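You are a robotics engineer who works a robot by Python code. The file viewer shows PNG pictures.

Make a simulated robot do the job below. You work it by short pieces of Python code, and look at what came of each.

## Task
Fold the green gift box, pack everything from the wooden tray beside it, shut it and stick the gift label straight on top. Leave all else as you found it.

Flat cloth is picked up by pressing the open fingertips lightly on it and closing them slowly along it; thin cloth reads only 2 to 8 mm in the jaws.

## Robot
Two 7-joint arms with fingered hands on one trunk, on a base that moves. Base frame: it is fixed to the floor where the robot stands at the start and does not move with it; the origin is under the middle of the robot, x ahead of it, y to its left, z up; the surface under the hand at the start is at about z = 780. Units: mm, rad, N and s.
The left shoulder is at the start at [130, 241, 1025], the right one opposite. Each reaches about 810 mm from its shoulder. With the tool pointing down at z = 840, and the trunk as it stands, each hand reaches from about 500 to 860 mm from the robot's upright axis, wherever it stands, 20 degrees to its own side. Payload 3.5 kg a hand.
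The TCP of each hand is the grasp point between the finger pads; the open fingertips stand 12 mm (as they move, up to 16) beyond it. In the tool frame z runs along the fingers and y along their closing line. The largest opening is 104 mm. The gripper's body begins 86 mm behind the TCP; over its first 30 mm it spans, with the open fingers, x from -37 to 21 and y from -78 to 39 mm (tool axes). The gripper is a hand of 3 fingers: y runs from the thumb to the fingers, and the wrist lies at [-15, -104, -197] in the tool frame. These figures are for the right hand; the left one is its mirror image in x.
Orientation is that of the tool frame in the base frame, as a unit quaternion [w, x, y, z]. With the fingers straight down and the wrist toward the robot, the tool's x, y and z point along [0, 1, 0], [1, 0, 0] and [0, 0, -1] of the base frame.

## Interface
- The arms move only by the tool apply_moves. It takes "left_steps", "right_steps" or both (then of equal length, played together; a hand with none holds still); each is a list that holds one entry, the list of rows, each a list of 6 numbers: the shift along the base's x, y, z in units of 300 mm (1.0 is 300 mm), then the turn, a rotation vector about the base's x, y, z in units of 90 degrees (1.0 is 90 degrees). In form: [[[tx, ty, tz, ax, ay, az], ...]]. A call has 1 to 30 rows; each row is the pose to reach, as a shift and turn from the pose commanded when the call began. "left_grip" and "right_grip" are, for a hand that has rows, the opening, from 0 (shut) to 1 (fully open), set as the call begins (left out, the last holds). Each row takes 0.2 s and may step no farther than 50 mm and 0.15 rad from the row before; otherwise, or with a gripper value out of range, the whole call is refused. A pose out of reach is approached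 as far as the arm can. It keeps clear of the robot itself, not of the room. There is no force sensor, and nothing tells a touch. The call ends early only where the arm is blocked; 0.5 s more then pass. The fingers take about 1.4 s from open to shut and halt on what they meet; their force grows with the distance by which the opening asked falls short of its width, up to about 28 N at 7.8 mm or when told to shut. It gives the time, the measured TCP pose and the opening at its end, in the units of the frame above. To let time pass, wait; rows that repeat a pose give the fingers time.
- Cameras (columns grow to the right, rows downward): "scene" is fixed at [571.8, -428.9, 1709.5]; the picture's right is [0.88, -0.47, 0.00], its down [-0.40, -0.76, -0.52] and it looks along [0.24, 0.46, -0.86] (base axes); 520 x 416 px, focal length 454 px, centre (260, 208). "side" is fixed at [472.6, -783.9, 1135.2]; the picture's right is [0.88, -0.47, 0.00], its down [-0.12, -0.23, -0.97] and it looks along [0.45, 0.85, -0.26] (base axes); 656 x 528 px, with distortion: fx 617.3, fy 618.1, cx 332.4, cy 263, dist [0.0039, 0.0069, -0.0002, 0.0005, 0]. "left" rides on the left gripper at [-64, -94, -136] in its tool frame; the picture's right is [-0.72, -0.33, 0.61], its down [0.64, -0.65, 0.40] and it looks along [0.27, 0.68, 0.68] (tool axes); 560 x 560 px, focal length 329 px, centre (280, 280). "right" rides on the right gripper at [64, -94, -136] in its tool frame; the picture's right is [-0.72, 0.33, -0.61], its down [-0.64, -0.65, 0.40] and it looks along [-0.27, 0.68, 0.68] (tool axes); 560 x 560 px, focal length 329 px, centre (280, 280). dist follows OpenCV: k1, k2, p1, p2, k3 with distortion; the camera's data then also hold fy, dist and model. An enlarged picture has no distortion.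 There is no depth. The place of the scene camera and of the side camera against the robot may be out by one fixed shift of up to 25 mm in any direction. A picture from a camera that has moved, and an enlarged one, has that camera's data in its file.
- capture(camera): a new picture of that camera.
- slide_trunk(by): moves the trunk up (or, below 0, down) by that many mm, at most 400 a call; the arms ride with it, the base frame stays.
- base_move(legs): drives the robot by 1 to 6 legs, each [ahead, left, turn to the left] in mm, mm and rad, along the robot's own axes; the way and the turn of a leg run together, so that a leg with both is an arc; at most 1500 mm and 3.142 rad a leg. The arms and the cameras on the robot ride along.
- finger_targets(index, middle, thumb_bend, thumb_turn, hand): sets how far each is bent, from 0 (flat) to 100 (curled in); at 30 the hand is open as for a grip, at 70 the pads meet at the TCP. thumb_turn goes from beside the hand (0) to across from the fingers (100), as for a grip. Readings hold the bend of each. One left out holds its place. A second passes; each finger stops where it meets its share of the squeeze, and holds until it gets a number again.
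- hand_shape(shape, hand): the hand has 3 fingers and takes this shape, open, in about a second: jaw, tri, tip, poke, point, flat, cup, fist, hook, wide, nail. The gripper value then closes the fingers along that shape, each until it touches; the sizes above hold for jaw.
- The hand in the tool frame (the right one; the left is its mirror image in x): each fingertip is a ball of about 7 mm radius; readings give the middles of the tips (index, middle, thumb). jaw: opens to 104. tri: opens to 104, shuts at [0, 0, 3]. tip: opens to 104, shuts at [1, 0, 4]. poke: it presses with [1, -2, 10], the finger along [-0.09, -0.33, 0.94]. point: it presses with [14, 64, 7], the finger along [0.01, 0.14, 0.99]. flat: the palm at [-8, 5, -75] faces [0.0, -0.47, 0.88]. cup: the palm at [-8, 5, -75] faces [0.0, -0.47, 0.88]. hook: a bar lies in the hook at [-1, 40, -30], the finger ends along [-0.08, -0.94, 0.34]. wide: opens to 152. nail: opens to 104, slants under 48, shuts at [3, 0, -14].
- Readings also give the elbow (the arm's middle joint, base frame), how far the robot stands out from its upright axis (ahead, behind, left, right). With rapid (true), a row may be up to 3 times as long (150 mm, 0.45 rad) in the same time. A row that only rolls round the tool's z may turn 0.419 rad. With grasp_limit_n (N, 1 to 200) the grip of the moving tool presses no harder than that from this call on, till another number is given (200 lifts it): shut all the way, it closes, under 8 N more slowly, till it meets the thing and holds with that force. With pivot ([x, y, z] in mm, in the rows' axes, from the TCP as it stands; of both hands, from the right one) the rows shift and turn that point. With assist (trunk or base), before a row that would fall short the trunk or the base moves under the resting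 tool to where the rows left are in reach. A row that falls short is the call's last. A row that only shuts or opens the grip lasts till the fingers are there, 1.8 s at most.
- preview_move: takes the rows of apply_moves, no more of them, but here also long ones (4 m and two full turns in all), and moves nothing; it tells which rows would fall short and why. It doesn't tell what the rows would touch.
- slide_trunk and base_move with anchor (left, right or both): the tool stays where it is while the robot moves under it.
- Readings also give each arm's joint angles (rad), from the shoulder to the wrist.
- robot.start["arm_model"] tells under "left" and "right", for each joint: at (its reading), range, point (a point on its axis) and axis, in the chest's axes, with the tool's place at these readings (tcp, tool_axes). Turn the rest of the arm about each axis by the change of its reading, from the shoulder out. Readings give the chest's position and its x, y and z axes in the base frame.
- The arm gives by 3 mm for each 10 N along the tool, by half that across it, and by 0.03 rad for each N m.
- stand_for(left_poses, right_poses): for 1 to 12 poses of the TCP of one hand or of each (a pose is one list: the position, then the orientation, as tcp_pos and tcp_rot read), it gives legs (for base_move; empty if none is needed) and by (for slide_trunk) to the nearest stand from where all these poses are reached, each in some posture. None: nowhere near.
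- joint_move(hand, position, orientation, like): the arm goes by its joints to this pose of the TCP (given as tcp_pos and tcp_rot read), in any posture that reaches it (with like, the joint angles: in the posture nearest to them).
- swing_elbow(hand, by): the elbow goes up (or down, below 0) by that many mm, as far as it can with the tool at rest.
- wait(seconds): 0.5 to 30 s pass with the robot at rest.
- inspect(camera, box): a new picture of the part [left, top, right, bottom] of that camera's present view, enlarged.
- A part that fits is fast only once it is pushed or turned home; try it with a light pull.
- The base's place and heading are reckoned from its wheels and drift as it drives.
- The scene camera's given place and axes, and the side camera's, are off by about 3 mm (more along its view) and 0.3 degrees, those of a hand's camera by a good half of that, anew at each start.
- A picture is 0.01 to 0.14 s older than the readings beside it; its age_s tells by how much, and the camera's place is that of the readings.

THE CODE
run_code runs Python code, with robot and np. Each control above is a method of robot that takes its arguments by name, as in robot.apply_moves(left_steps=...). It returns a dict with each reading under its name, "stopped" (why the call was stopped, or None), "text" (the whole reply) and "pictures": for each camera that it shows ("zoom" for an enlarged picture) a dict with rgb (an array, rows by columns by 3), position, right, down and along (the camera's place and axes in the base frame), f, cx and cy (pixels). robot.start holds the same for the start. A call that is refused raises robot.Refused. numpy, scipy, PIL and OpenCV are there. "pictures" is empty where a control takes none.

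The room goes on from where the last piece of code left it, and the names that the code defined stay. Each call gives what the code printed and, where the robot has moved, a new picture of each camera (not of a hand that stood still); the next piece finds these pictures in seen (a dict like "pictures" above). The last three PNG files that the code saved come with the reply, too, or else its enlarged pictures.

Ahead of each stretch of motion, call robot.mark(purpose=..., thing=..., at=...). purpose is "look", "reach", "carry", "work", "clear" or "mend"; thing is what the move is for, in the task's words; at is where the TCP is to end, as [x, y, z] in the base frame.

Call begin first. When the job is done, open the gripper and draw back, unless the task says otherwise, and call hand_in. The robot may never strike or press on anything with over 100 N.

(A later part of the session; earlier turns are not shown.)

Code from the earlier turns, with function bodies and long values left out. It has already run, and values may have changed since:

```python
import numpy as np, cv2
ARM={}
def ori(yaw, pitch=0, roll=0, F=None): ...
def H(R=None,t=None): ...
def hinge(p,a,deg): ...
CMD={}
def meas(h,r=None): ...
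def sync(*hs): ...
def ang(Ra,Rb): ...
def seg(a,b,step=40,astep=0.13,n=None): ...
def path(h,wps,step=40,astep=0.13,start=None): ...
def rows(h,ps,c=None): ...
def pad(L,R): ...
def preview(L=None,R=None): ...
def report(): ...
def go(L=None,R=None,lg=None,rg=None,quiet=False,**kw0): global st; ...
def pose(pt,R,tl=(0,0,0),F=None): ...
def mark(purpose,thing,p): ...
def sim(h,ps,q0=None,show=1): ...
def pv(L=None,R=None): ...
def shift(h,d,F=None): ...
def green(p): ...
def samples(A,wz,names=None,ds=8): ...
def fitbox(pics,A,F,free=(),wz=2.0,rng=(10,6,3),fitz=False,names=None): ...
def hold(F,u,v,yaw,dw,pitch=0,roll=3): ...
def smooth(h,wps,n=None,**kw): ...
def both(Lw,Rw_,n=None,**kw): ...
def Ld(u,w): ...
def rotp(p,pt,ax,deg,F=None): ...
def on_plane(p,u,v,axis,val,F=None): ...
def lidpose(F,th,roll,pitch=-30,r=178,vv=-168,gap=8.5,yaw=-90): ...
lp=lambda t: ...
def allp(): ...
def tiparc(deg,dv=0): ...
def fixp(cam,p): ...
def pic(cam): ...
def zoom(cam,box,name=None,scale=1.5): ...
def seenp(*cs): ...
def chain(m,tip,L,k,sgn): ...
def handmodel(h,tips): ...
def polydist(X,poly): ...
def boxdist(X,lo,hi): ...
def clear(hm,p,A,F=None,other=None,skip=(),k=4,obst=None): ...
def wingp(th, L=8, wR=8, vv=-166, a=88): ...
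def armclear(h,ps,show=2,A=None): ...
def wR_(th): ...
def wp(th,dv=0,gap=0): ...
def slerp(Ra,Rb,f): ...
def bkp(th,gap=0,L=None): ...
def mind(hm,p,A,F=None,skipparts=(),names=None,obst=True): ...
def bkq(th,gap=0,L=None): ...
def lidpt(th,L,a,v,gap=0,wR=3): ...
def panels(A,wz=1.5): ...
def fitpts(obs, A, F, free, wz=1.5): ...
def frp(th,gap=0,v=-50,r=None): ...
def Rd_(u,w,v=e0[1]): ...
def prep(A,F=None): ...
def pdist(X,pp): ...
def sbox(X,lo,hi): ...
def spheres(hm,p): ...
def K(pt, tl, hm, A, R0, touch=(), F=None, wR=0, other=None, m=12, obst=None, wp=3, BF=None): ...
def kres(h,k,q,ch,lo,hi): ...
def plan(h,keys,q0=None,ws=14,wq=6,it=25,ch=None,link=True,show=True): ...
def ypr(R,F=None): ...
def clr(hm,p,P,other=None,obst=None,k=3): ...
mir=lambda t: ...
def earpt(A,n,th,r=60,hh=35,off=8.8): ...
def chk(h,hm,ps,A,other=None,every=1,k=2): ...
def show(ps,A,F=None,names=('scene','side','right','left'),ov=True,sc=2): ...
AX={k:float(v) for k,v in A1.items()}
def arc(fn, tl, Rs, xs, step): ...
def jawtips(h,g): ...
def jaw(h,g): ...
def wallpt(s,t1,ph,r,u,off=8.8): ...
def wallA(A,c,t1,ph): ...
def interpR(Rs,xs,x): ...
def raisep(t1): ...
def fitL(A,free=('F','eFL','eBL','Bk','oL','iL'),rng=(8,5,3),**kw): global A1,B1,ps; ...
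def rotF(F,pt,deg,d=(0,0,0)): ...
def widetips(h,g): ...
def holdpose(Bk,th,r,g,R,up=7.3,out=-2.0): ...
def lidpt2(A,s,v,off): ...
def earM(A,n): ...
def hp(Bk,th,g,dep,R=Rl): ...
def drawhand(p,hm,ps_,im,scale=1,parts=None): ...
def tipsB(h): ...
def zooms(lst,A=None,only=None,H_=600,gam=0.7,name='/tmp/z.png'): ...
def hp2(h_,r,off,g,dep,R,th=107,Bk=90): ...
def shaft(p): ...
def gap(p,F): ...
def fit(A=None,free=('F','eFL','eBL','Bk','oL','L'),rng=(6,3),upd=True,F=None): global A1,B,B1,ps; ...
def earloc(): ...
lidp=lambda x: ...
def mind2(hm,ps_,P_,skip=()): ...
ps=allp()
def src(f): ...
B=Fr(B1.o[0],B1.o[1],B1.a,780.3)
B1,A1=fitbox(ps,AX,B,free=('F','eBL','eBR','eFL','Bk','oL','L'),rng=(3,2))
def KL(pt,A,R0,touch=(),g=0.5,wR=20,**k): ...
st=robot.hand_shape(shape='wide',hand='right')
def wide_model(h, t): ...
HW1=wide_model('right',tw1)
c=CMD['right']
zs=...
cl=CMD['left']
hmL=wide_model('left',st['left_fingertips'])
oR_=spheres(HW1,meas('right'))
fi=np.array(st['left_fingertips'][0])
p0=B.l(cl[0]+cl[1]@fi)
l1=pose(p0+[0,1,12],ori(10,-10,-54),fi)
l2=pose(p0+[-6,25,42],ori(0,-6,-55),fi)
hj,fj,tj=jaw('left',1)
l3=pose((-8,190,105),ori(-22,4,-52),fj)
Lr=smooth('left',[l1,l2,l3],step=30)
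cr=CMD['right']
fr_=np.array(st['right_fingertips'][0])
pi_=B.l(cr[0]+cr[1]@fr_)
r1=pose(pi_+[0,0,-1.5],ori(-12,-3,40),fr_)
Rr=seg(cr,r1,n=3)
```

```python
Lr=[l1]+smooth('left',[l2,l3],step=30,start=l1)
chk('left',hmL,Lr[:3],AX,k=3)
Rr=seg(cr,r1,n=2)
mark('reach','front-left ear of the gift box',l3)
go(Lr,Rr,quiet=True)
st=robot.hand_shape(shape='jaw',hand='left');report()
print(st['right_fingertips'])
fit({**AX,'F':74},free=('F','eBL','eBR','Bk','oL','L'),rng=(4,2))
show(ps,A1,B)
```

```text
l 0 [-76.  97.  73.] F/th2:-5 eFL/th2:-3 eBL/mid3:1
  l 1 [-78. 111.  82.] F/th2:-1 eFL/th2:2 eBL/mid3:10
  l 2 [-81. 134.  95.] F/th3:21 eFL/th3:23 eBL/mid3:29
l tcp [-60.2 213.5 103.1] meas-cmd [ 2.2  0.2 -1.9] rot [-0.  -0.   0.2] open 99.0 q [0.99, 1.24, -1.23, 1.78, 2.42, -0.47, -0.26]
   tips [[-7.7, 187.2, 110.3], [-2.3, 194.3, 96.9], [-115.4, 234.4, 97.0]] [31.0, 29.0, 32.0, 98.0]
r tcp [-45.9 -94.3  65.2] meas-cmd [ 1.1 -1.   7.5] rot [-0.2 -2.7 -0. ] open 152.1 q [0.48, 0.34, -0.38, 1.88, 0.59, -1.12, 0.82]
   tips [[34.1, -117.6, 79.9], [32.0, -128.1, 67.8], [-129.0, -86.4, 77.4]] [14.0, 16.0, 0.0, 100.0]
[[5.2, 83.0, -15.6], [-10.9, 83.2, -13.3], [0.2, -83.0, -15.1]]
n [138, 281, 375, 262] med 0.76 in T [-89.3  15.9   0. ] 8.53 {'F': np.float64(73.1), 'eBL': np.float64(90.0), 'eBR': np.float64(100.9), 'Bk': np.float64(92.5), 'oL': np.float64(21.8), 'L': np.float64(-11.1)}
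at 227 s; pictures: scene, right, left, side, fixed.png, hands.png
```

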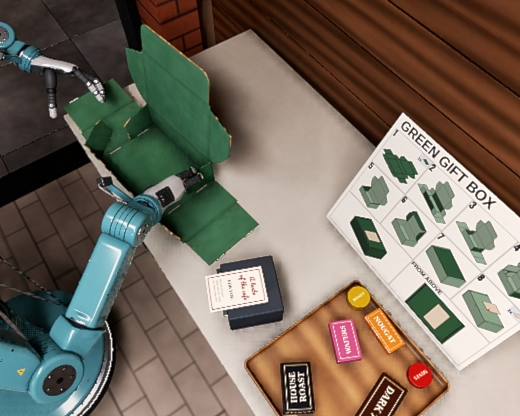

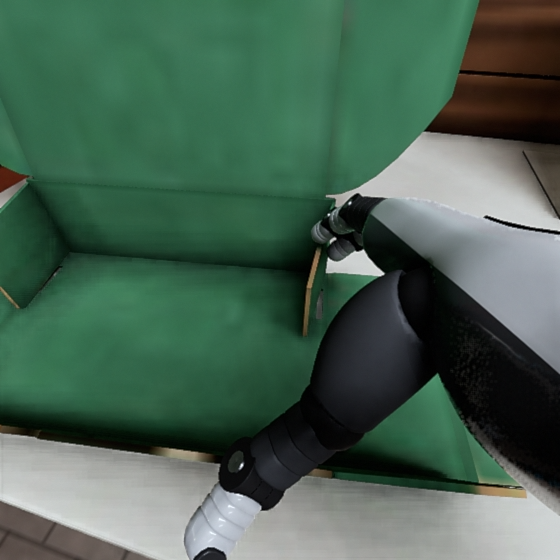

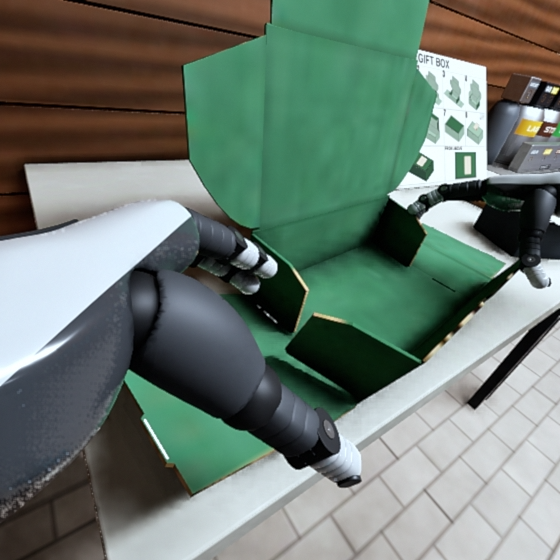

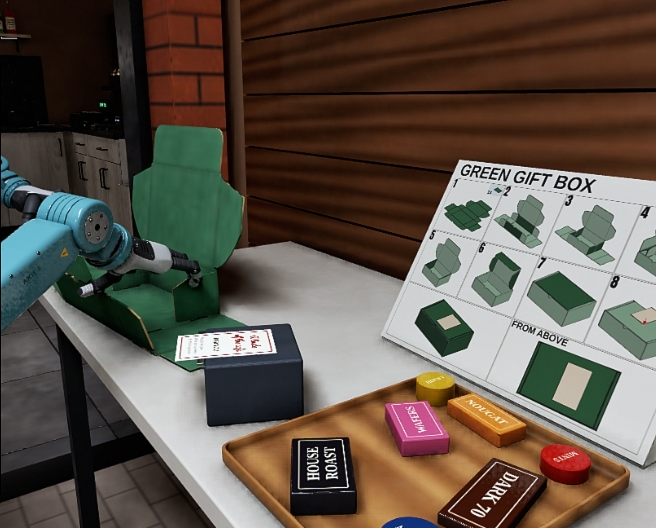

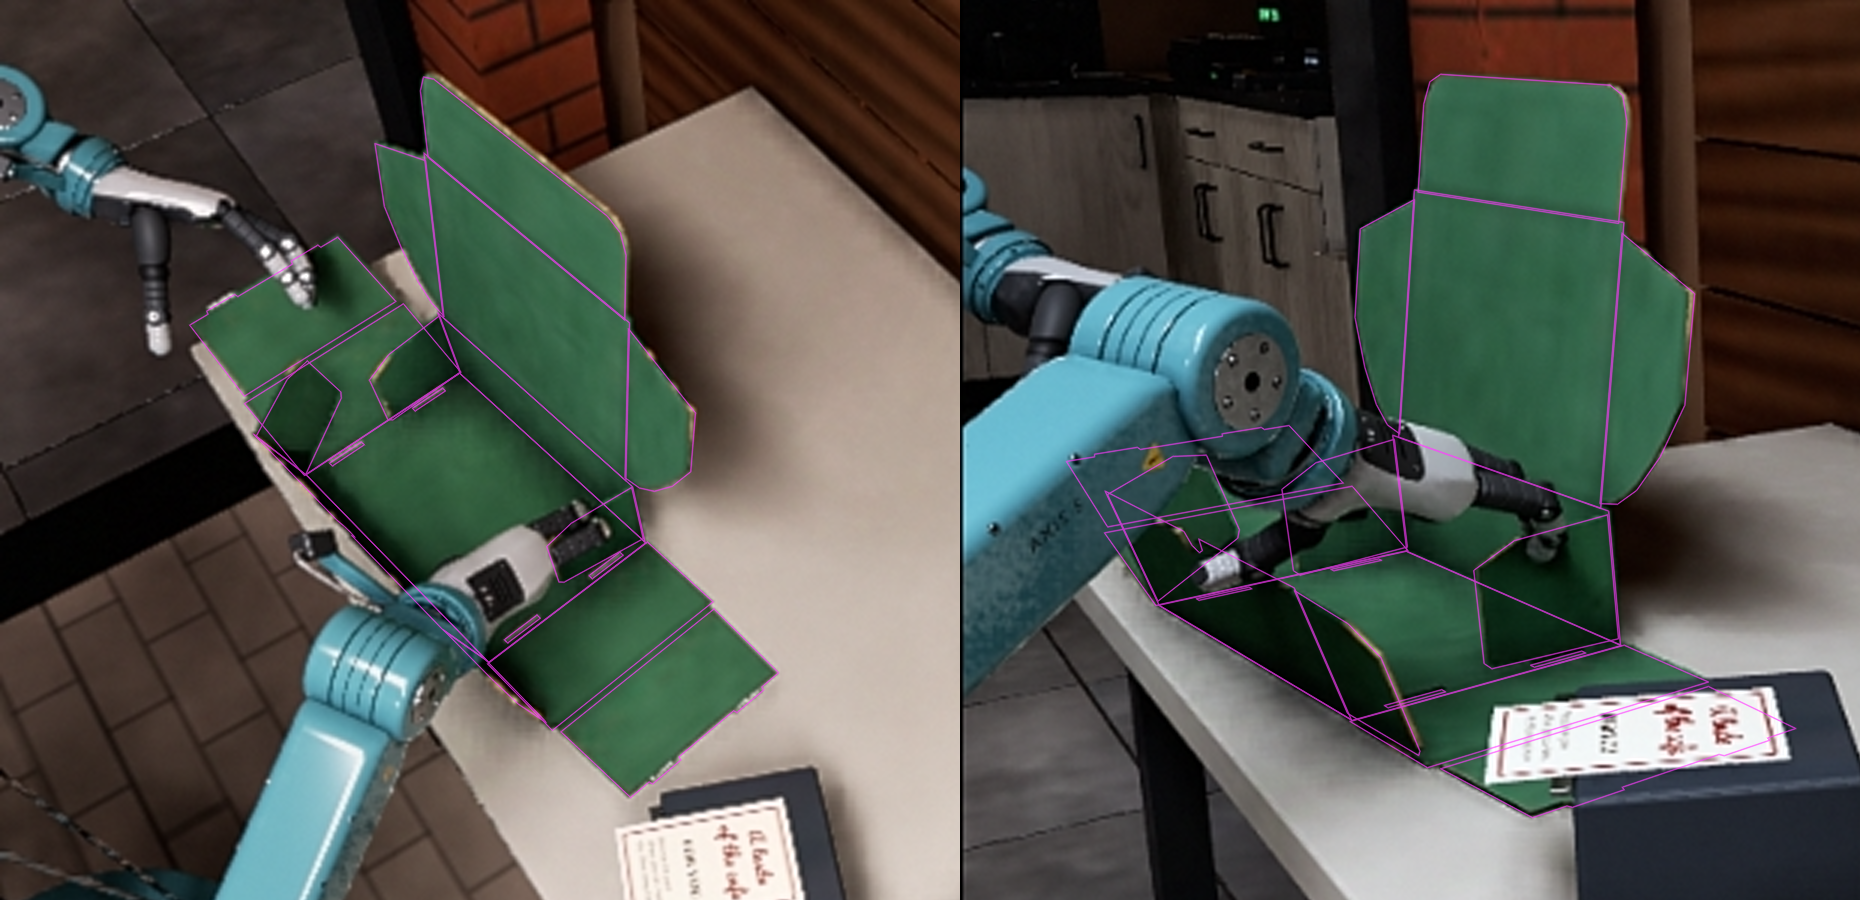

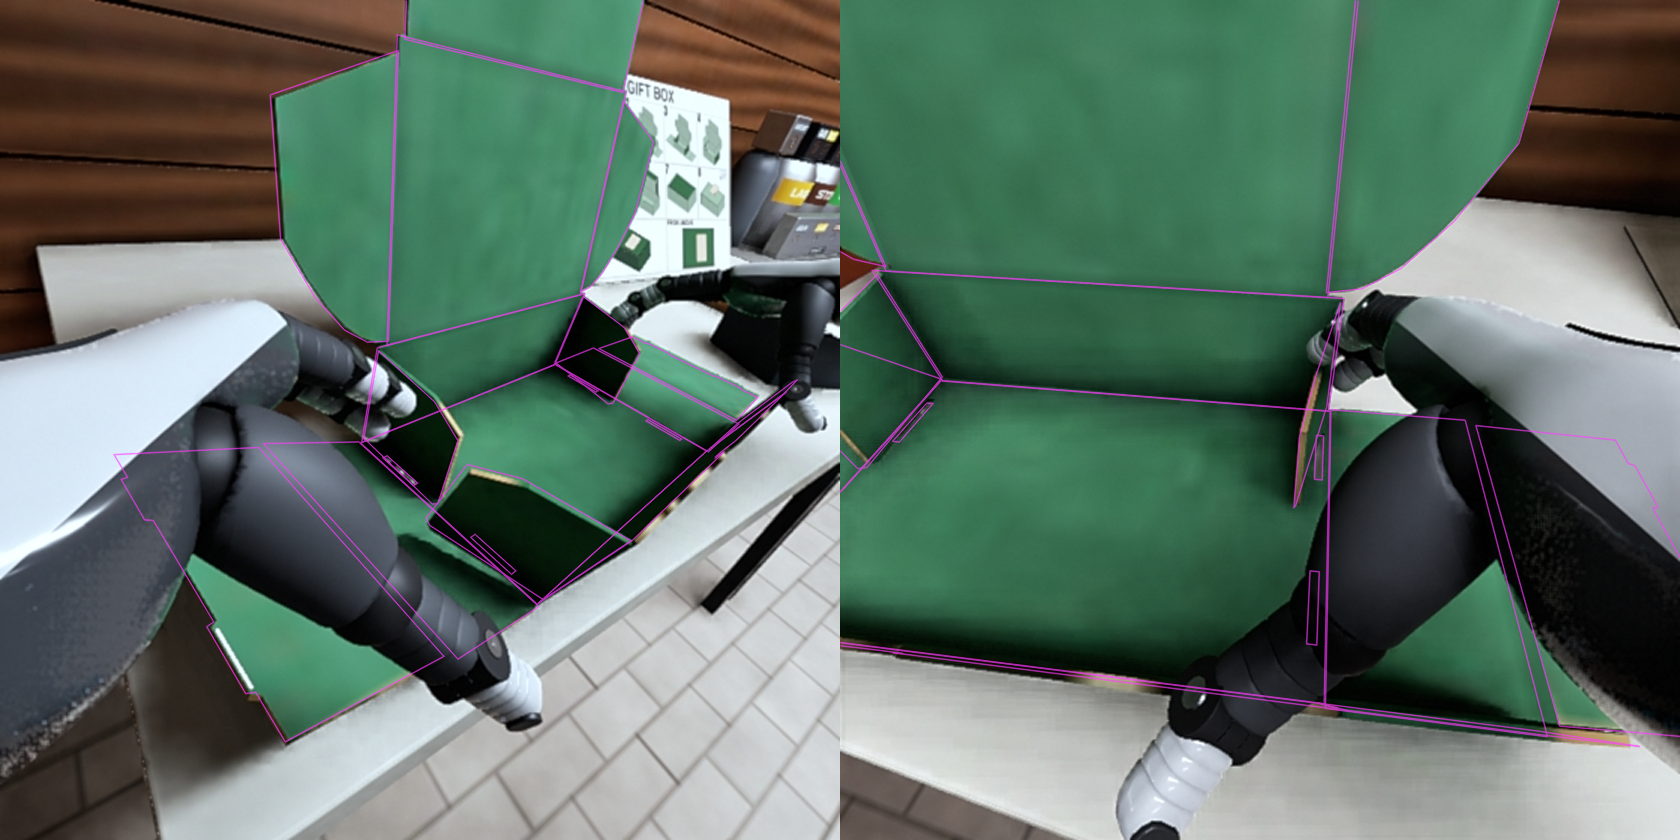

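```python
zs=zooms([('right',[290,190,380,300]),('left',[395,175,455,235]),('left',[490,215,560,300]),('side',[150,240,220,310])],H_=520,gam=0.55)
```

```text
at 227 s; pictures: none, as the robot has not moved
```

View /tmp/z.png

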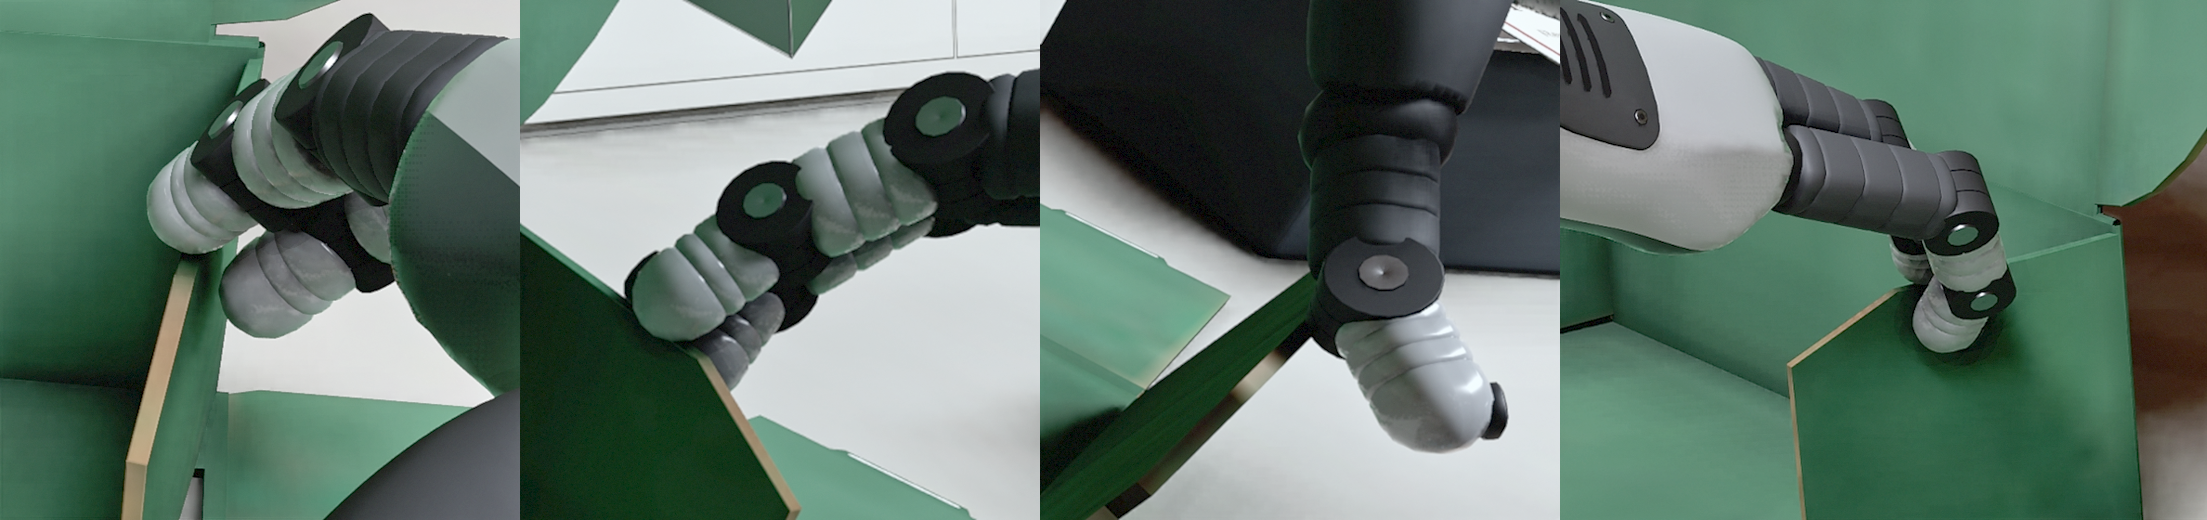

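```python
AX.update(F=73,eBL=90,eBR=101,Bk=91.5,oL=21.8,eFL=65)
oR_=spheres(HW1,meas('right'))
g=0.6;tl_=jawtips('left',g);hj=handmodel('left',tl_)
RL=ori(-24,8,-54)
n1=pose((-33,172,62),RL,tl_[0]);n2=pose((-30,129.5,56),RL,tl_[0])
print(clr(hj,n1,prep(AX),oR_,k=4));print(clr(hj,n2,prep({**AX,'eFL':92}),oR_,k=4));print(clr(hj,n2,prep({**AX,'eFL':92,'F':91}),oR_,k=4))
print(np.round(B.l(n2[0]+tl_@RL.T)))
Lr=smooth('left',[n1,n2],step=22)
chk('left',hj,Lr,AX)
Rr=seg(CMD['right'],(CMD['right'][0]+B.R@np.array([0,1.5,0]),CMD['right'][1]),n=2)
print(len(Lr),pv(Lr,Rr))
```

```text
eFL/idx3:7 oL/th3:14 iL/th2:15 table/th3:39
eFL/idx3:-2 iL/palm:12 eBL/mid2:13 oL/th3:18
eFL/idx3:-2 iL/palm:12 eBL/mid2:13 oL/th3:18
[[-30. 130.  56.]
 [-24. 137.  42.]
 [-98. 164.  41.]]
  l 0 [-62. 210.  95.] eFL/idx3:26 iL/th3:41
  l 1 [-63. 204.  78.] eFL/idx3:14 iL/th3:29
  l 2 [-63. 194.  63.] eFL/idx3:5 oL/th3:19
  l 3 [-63. 179.  54.] eFL/idx3:-8 oL/th3:14
  l 4 [-61. 161.  51.] eFL/idx2:-4 iL/palm:14
  l 5 [-61. 153.  50.] eFL/idx2:-1 iL/palm:12
6 ok
at 227 s; pictures: scene, side
```

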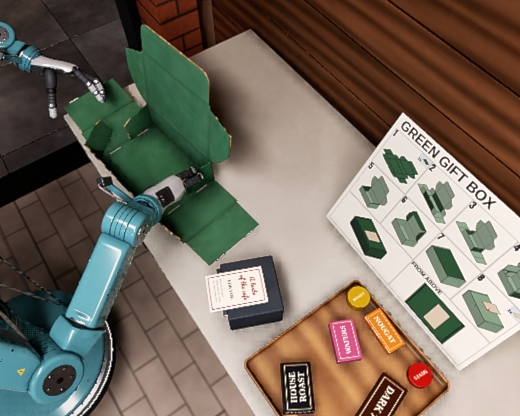

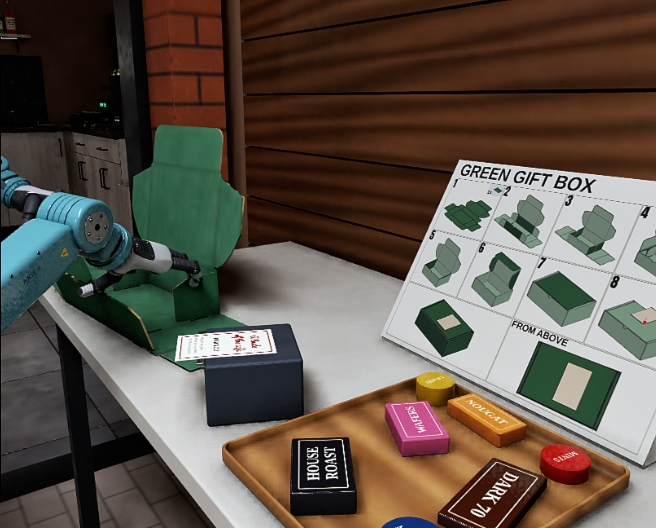

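```python
RL=ori(-24,8,-50)
n1=pose((-33,174,62),RL,tl_[0]);n2=pose((-30,129.5,57),RL,tl_[0])
Lr=smooth('left',[n1,n2],step=18)
mark('work','front-left ear of the gift box',n2)
go(Lr,Rr,lg=g)
fit({**AX,'eFL':92},free=('F','eBL','eFL','eBR','Bk','oL','L'),rng=(4,2))
print(st['right_fingertips'])
show(ps,A1,B)
```

```text
["left joints allow a turn about the tool's z of: [1.745, 0.0]", "right joints allow a turn about the tool's z of: [1.222, -2.443]"]
l tcp [-60.1 153.3  50.6] meas-cmd [ 0.8  0.2 -0.8] rot [-0.4 -0.3  0. ] open 64.2 q [0.91, 1.05, -1.25, 1.72, 2.34, -0.32, -0.36]
   tips [[-28.7, 131.5, 58.0], [-21.1, 141.1, 45.0], [-96.3, 166.4, 42.6]] [46.0, 46.0, 45.0, 99.0]
r tcp [-45.8 -91.5  66.4] meas-cmd [ 2.2 -0.4  8.7] rot [-0.3 -2.5 -0.2] open 152.1 q [0.48, 0.33, -0.39, 1.87, 0.58, -1.12, 0.83]
   tips [[33.9, -115.6, 80.9], [31.7, -126.2, 68.8], [-128.8, -82.7, 78.8]] [14.0, 16.0, 0.0, 100.0]
n [150, 226, 371, 270] med 0.98 in T [-89.7  16.3  -0. ] 8.79 {'F': np.float64(72.7), 'eBL': np.float64(94.7), 'eFL': np.float64(94.6), 'eBR': np.float64(101.1), 'Bk': np.float64(92.5), 'oL': np.float64(21.6), 'L': np.float64(-11.6)}
[[5.2, 83.0, -15.6], [-10.9, 83.2, -13.3], [0.2, -83.0, -15.1]]
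at 228 s; pictures: scene, left, side, fixed.png, hands.png
```

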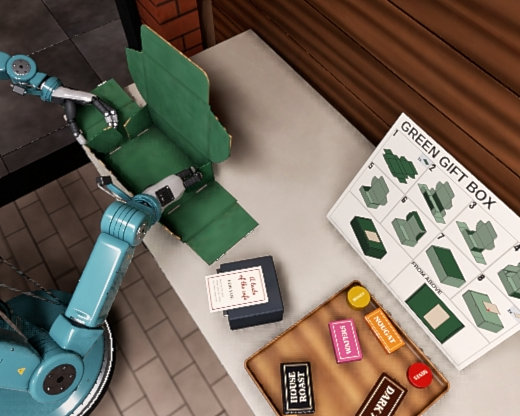

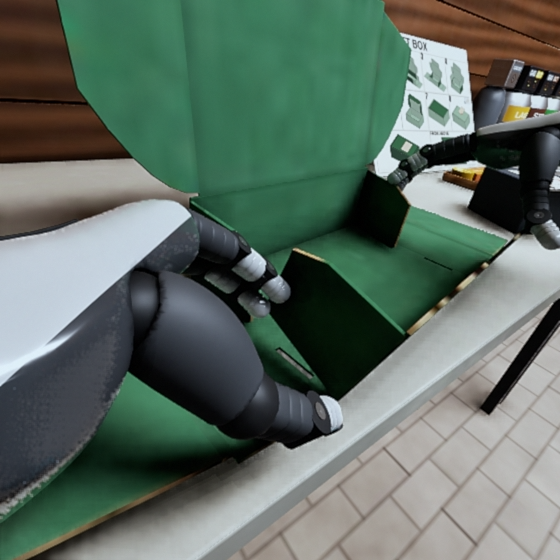

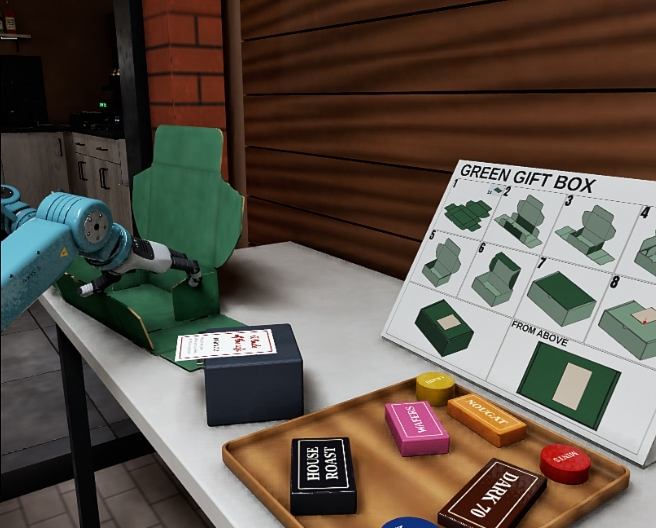

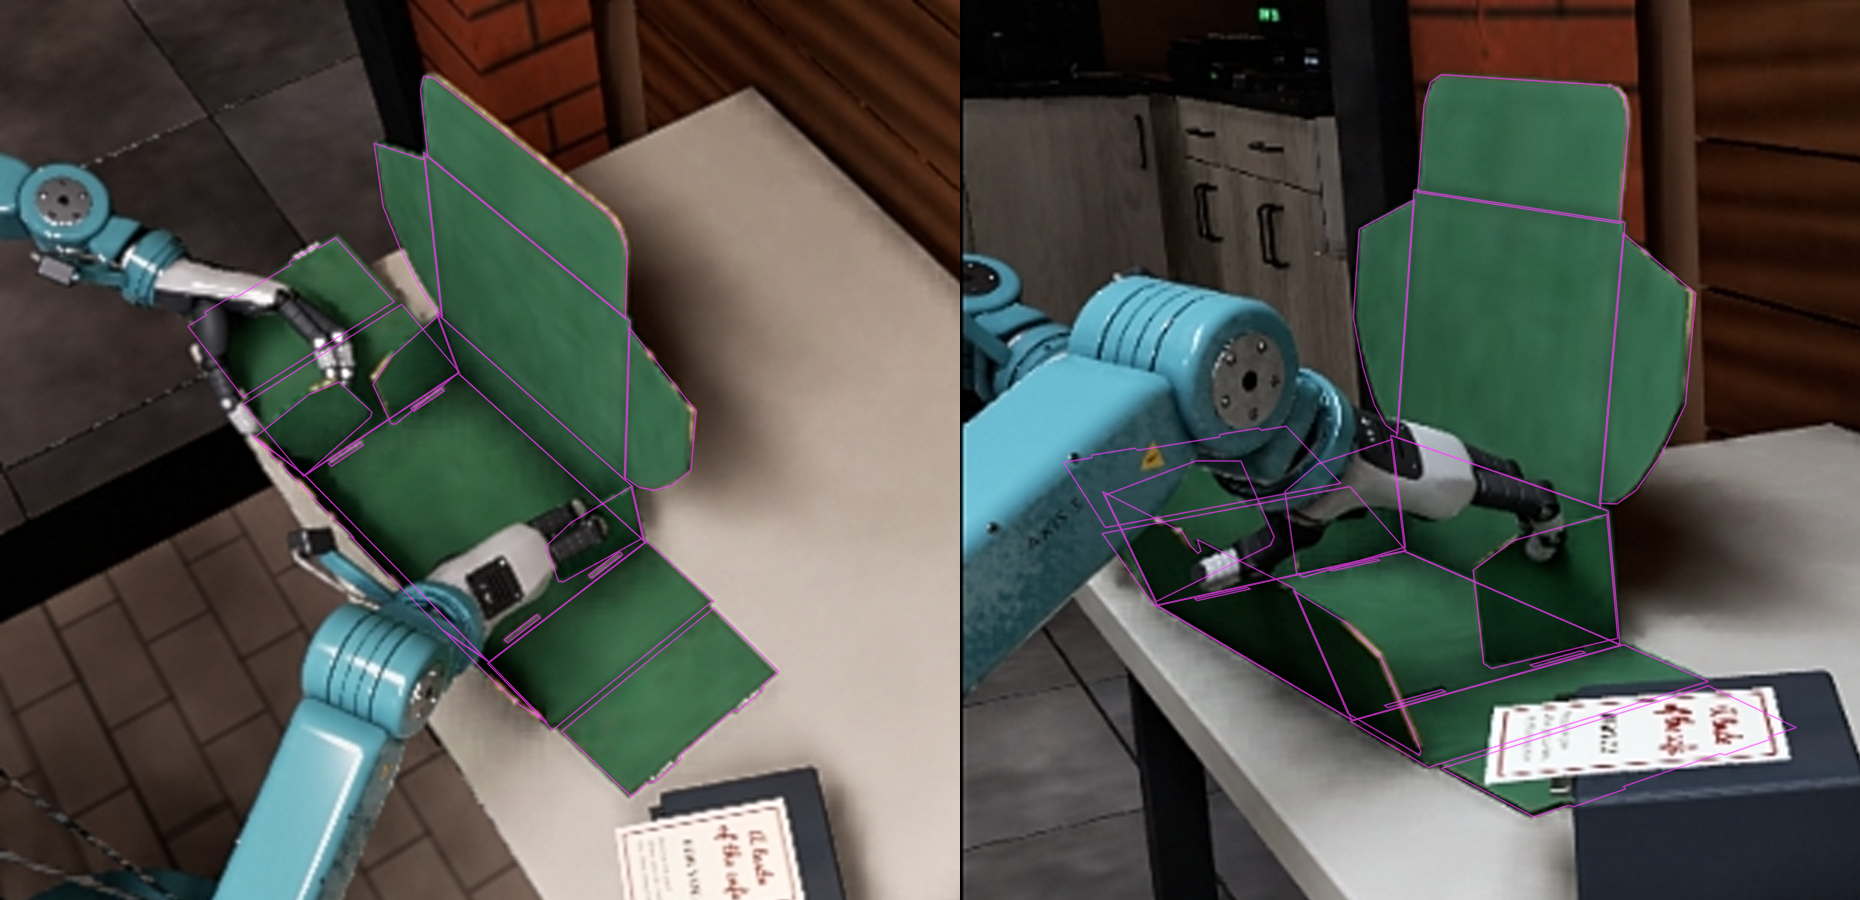

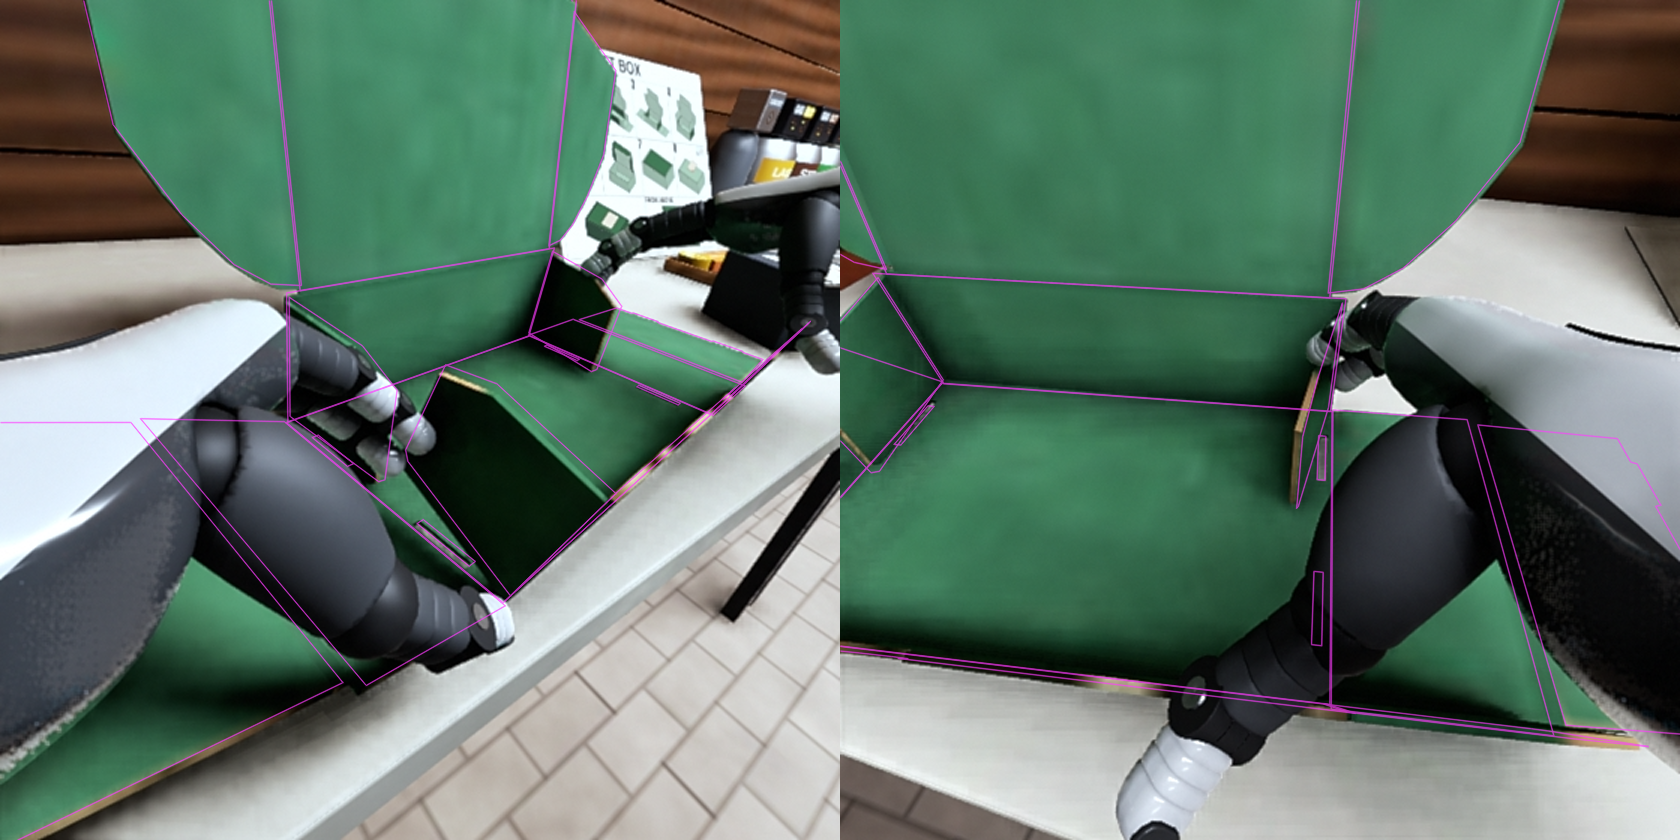

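```python
mark('work','front wall of the gift box',CMD['right'])
st=robot.finger_targets(thumb_bend=44,hand='right');report();print(st['right_fingertips'],st['text'][-300:])
fit({**AX,'eFL':92,'F':82},free=('F','eBL','eFL','eBR','Bk','oL','L'),rng=(8,4,2))
show(ps,A1,B)
```

```text
l tcp [-58.2 153.4  51.6] meas-cmd [1.6 0.5 0.2] rot [-0.4 -0.3  0. ] open 64.3 q [0.92, 1.05, -1.26, 1.72, 2.33, -0.32, -0.35]
   tips [[-26.9, 131.4, 59.0], [-19.3, 141.0, 46.0], [-94.4, 166.6, 43.6]] [46.0, 46.0, 45.0, 99.0]
r tcp [-45.1 -90.6  67.2] meas-cmd [2.9 0.7 9.5] rot [-0.3 -2.4 -0. ] open 124.3 q [0.48, 0.33, -0.39, 1.88, 0.58, -1.12, 0.83]
   tips [[33.2, -113.2, 80.4], [32.4, -125.4, 69.4], [-101.3, -95.3, 54.8]] [15.0, 16.0, 33.0, 100.0]
[[5.4, 81.2, -13.9], [-10.9, 83.2, -13.3], [-21.3, -53.7, -1.0]] 829]
right_elbow: [326.8, -98.8, 888.0]
trunk travel left (down, up): [-255.0, 499.0]
robot x, y, heading: [87.4, 203.8, 0.132]
stands out: [637.0, 240.0, 560.0, 395.0]
chest position: [148.5, 208.7, 1160.1]
chest axes: [[0.9776, 0.129, -0.1663], [-0.1309, 0.9914, -0.0001], [0.1648, 0.0219, 0.9861]]
n [156, 218, 389, 287] med 0.73 in T [-88.6  15.8   0. ] 8.38 {'F': np.float64(83.2), 'eBL': np.float64(94.7), 'eFL': np.float64(90.4), 'eBR': np.float64(104.5), 'Bk': np.float64(92.8), 'oL': np.float64(19.3), 'L': np.float64(-11.5)}
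at 230 s; pictures: scene, right, side, fixed.png, hands.png
```

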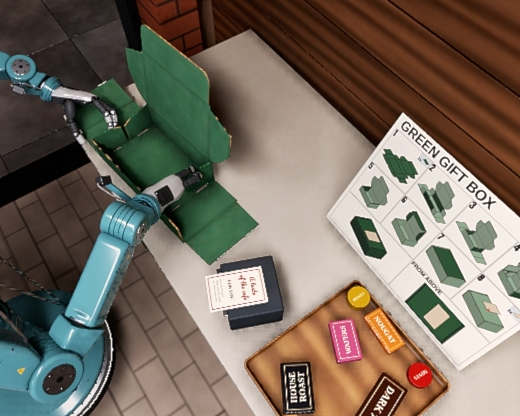

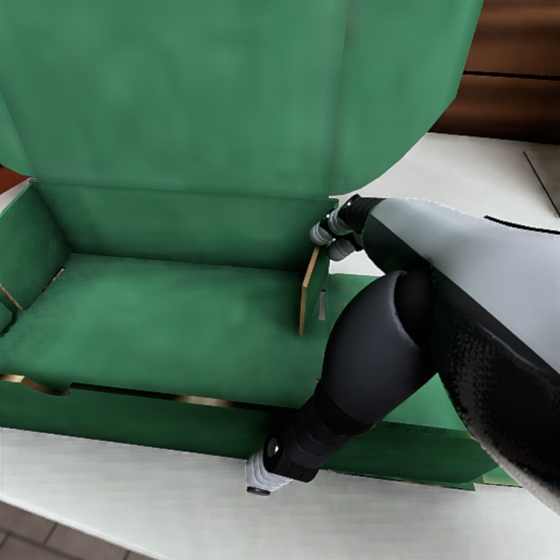

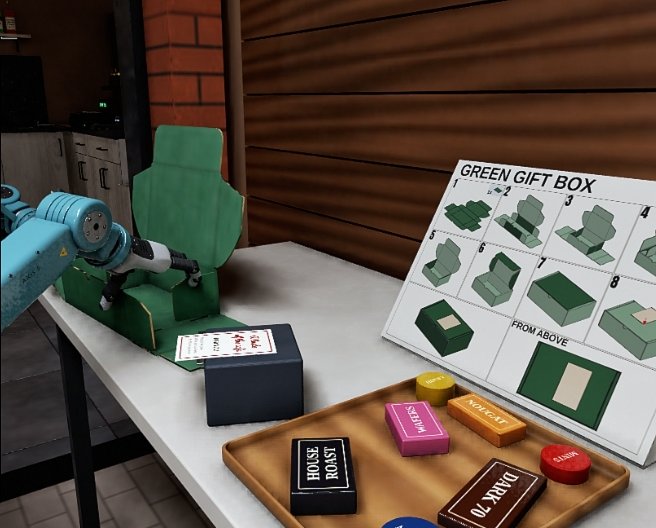

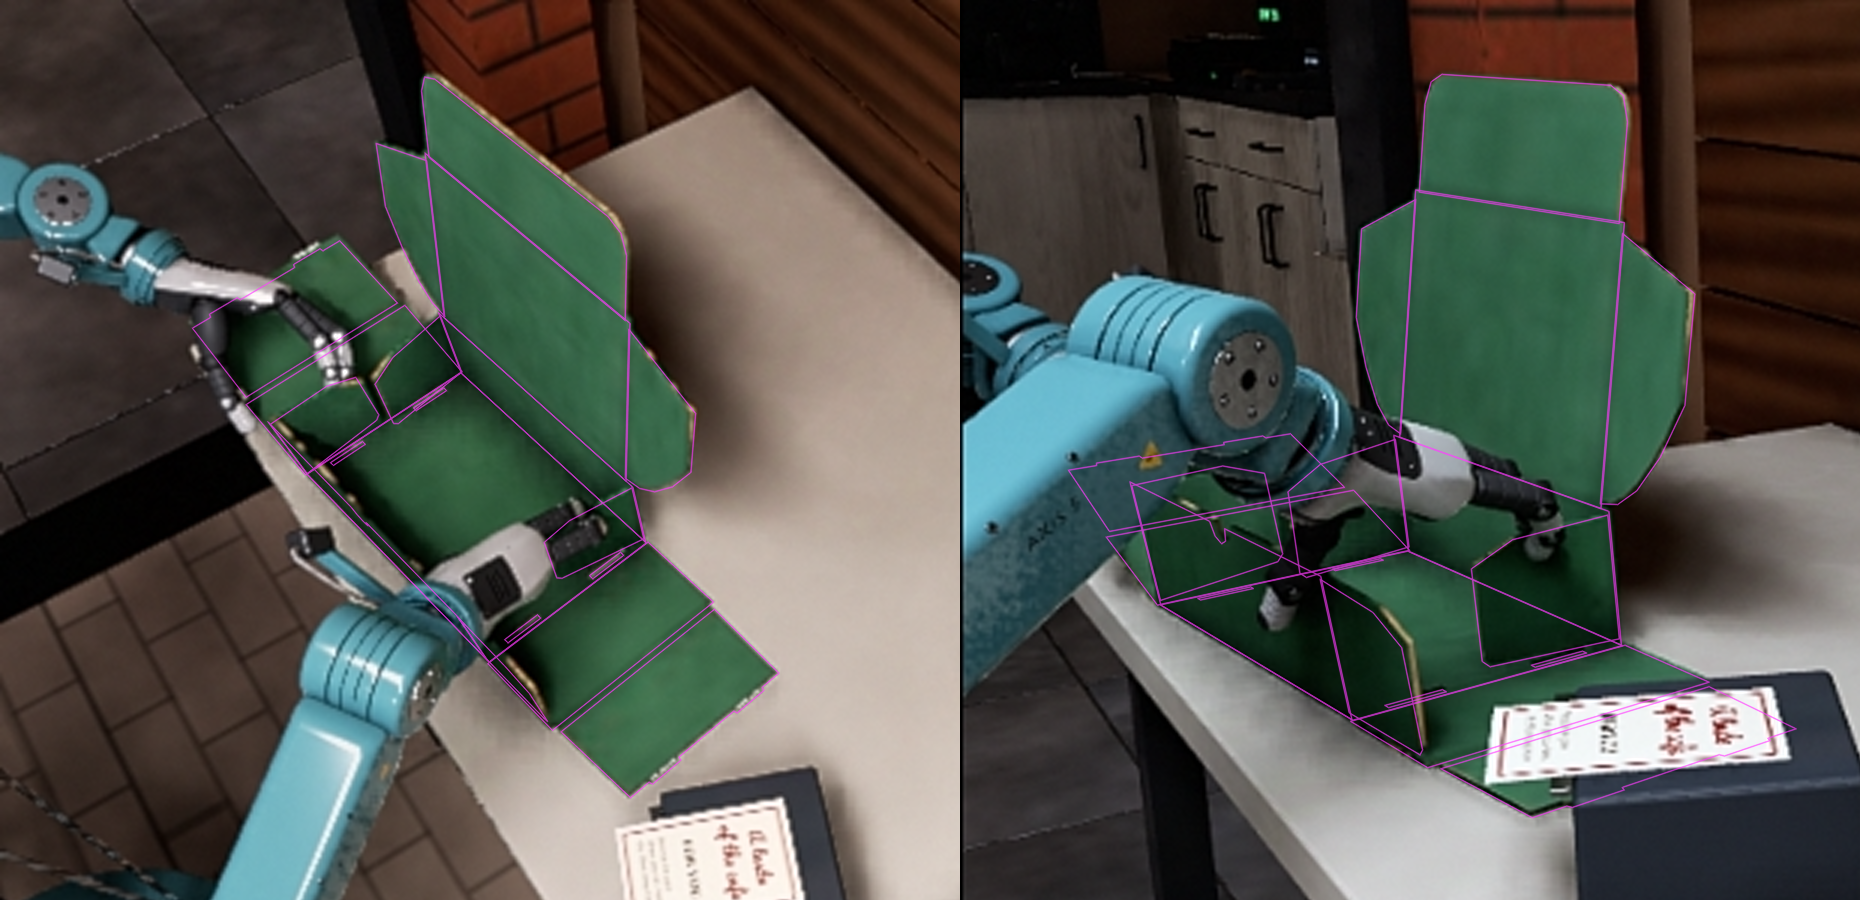

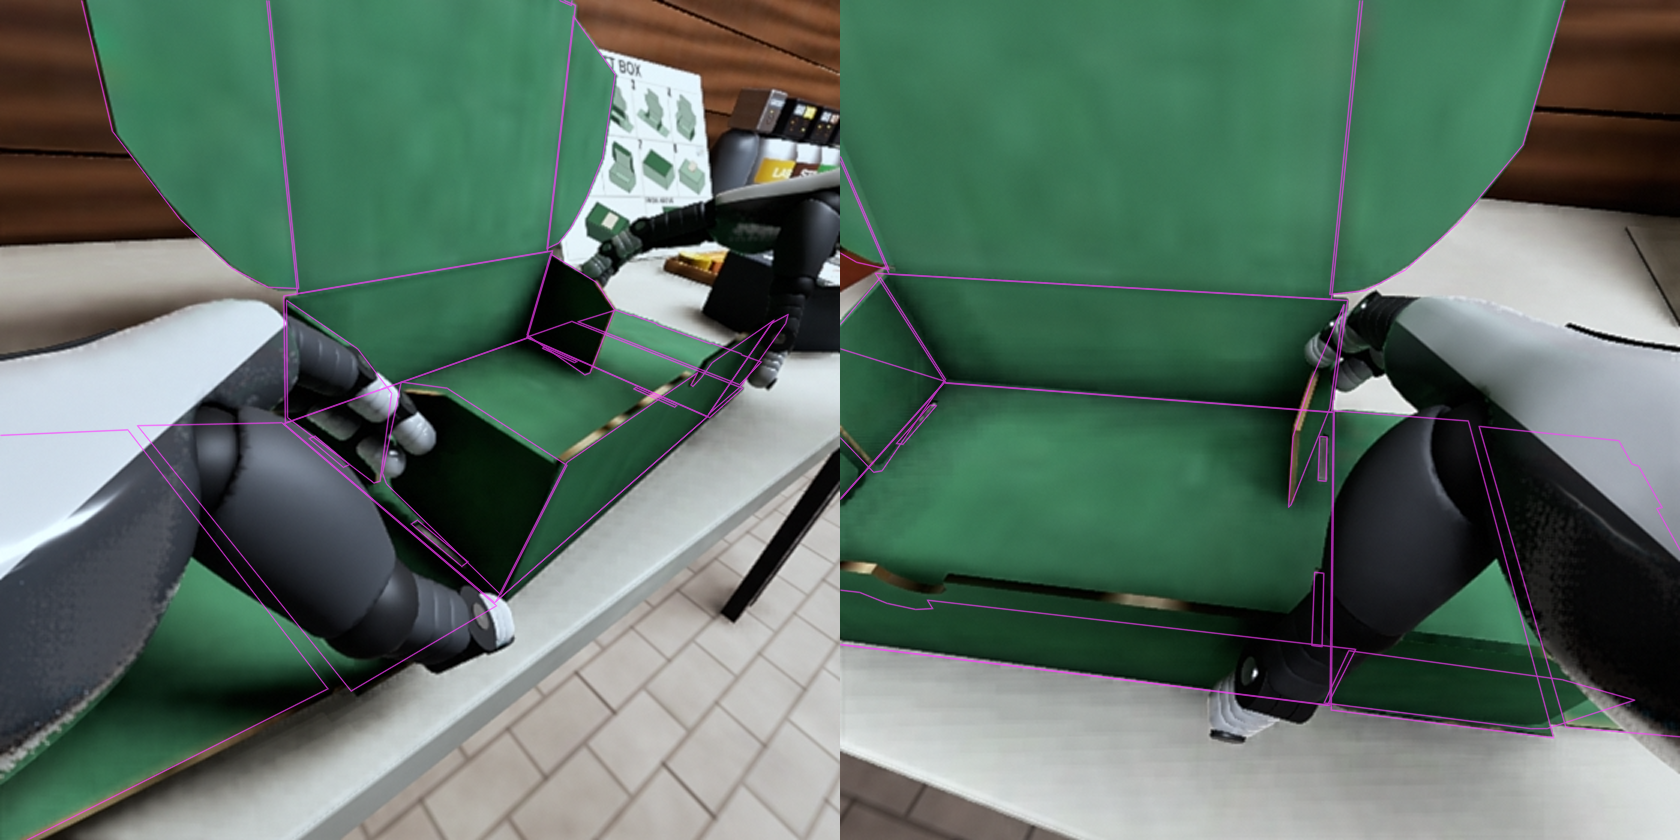

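```python
AX.update(eFL=90.5,eBR=104.5,eBL=93,F=86.5)
fit(AX,free=('F','eBL','eFL','eBR','Bk','oL','L'),rng=(4,2))
st=robot.finger_targets(thumb_bend=51,hand='right');report();print(st['right_fingertips'])
AX.update(F=90.5)
fit(AX,free=('F','eBL','eFL','eBR','Bk','oL','L'),rng=(5,3,2))
show(ps,A1,B)
```

```text
n [162, 227, 381, 289] med 0.74 in T [-89.1  15.5   0. ] 8.47 {'F': np.float64(85.9), 'eBL': np.float64(96.1), 'eFL': np.float64(91.9), 'eBR': np.float64(104.7), 'Bk': np.float64(92.5), 'oL': np.float64(23.2), 'L': np.float64(-11.2)}
l tcp [-59.7 154.   51.5] meas-cmd [1.5 0.6 0.1] rot [-0.4 -0.2  0.1] open 64.3 q [0.92, 1.05, -1.26, 1.72, 2.33, -0.32, -0.35]
   tips [[-28.2, 132.3, 58.9], [-20.7, 141.9, 45.9], [-96.0, 167.0, 43.5]] [46.0, 46.0, 45.0, 99.0]
r tcp [-45.2 -89.9  67.1] meas-cmd [2.9 0.9 9.4] rot [-0.3 -2.4 -0. ] open 117.9 q [0.48, 0.33, -0.39, 1.88, 0.58, -1.12, 0.83]
   tips [[33.2, -112.1, 80.3], [32.5, -124.2, 69.3], [-94.9, -113.9, 50.0]] [15.0, 16.0, 15.0, 100.0]
[[5.4, 81.2, -13.9], [-10.9, 83.2, -13.3], [-37.3, -43.2, -8.6]]
n [158, 183, 390, 297] med 0.72 in T [-88.4  15.9   0. ] 8.29 {'F': np.float64(86.5), 'eBL': np.float64(95.1), 'eFL': np.float64(93.7), 'eBR': np.float64(104.7), 'Bk': np.float64(92.7), 'oL': np.float64(23.2), 'L': np.float64(-11.4)}
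at 231 s; pictures: scene, right, side, fixed.png, hands.png
```

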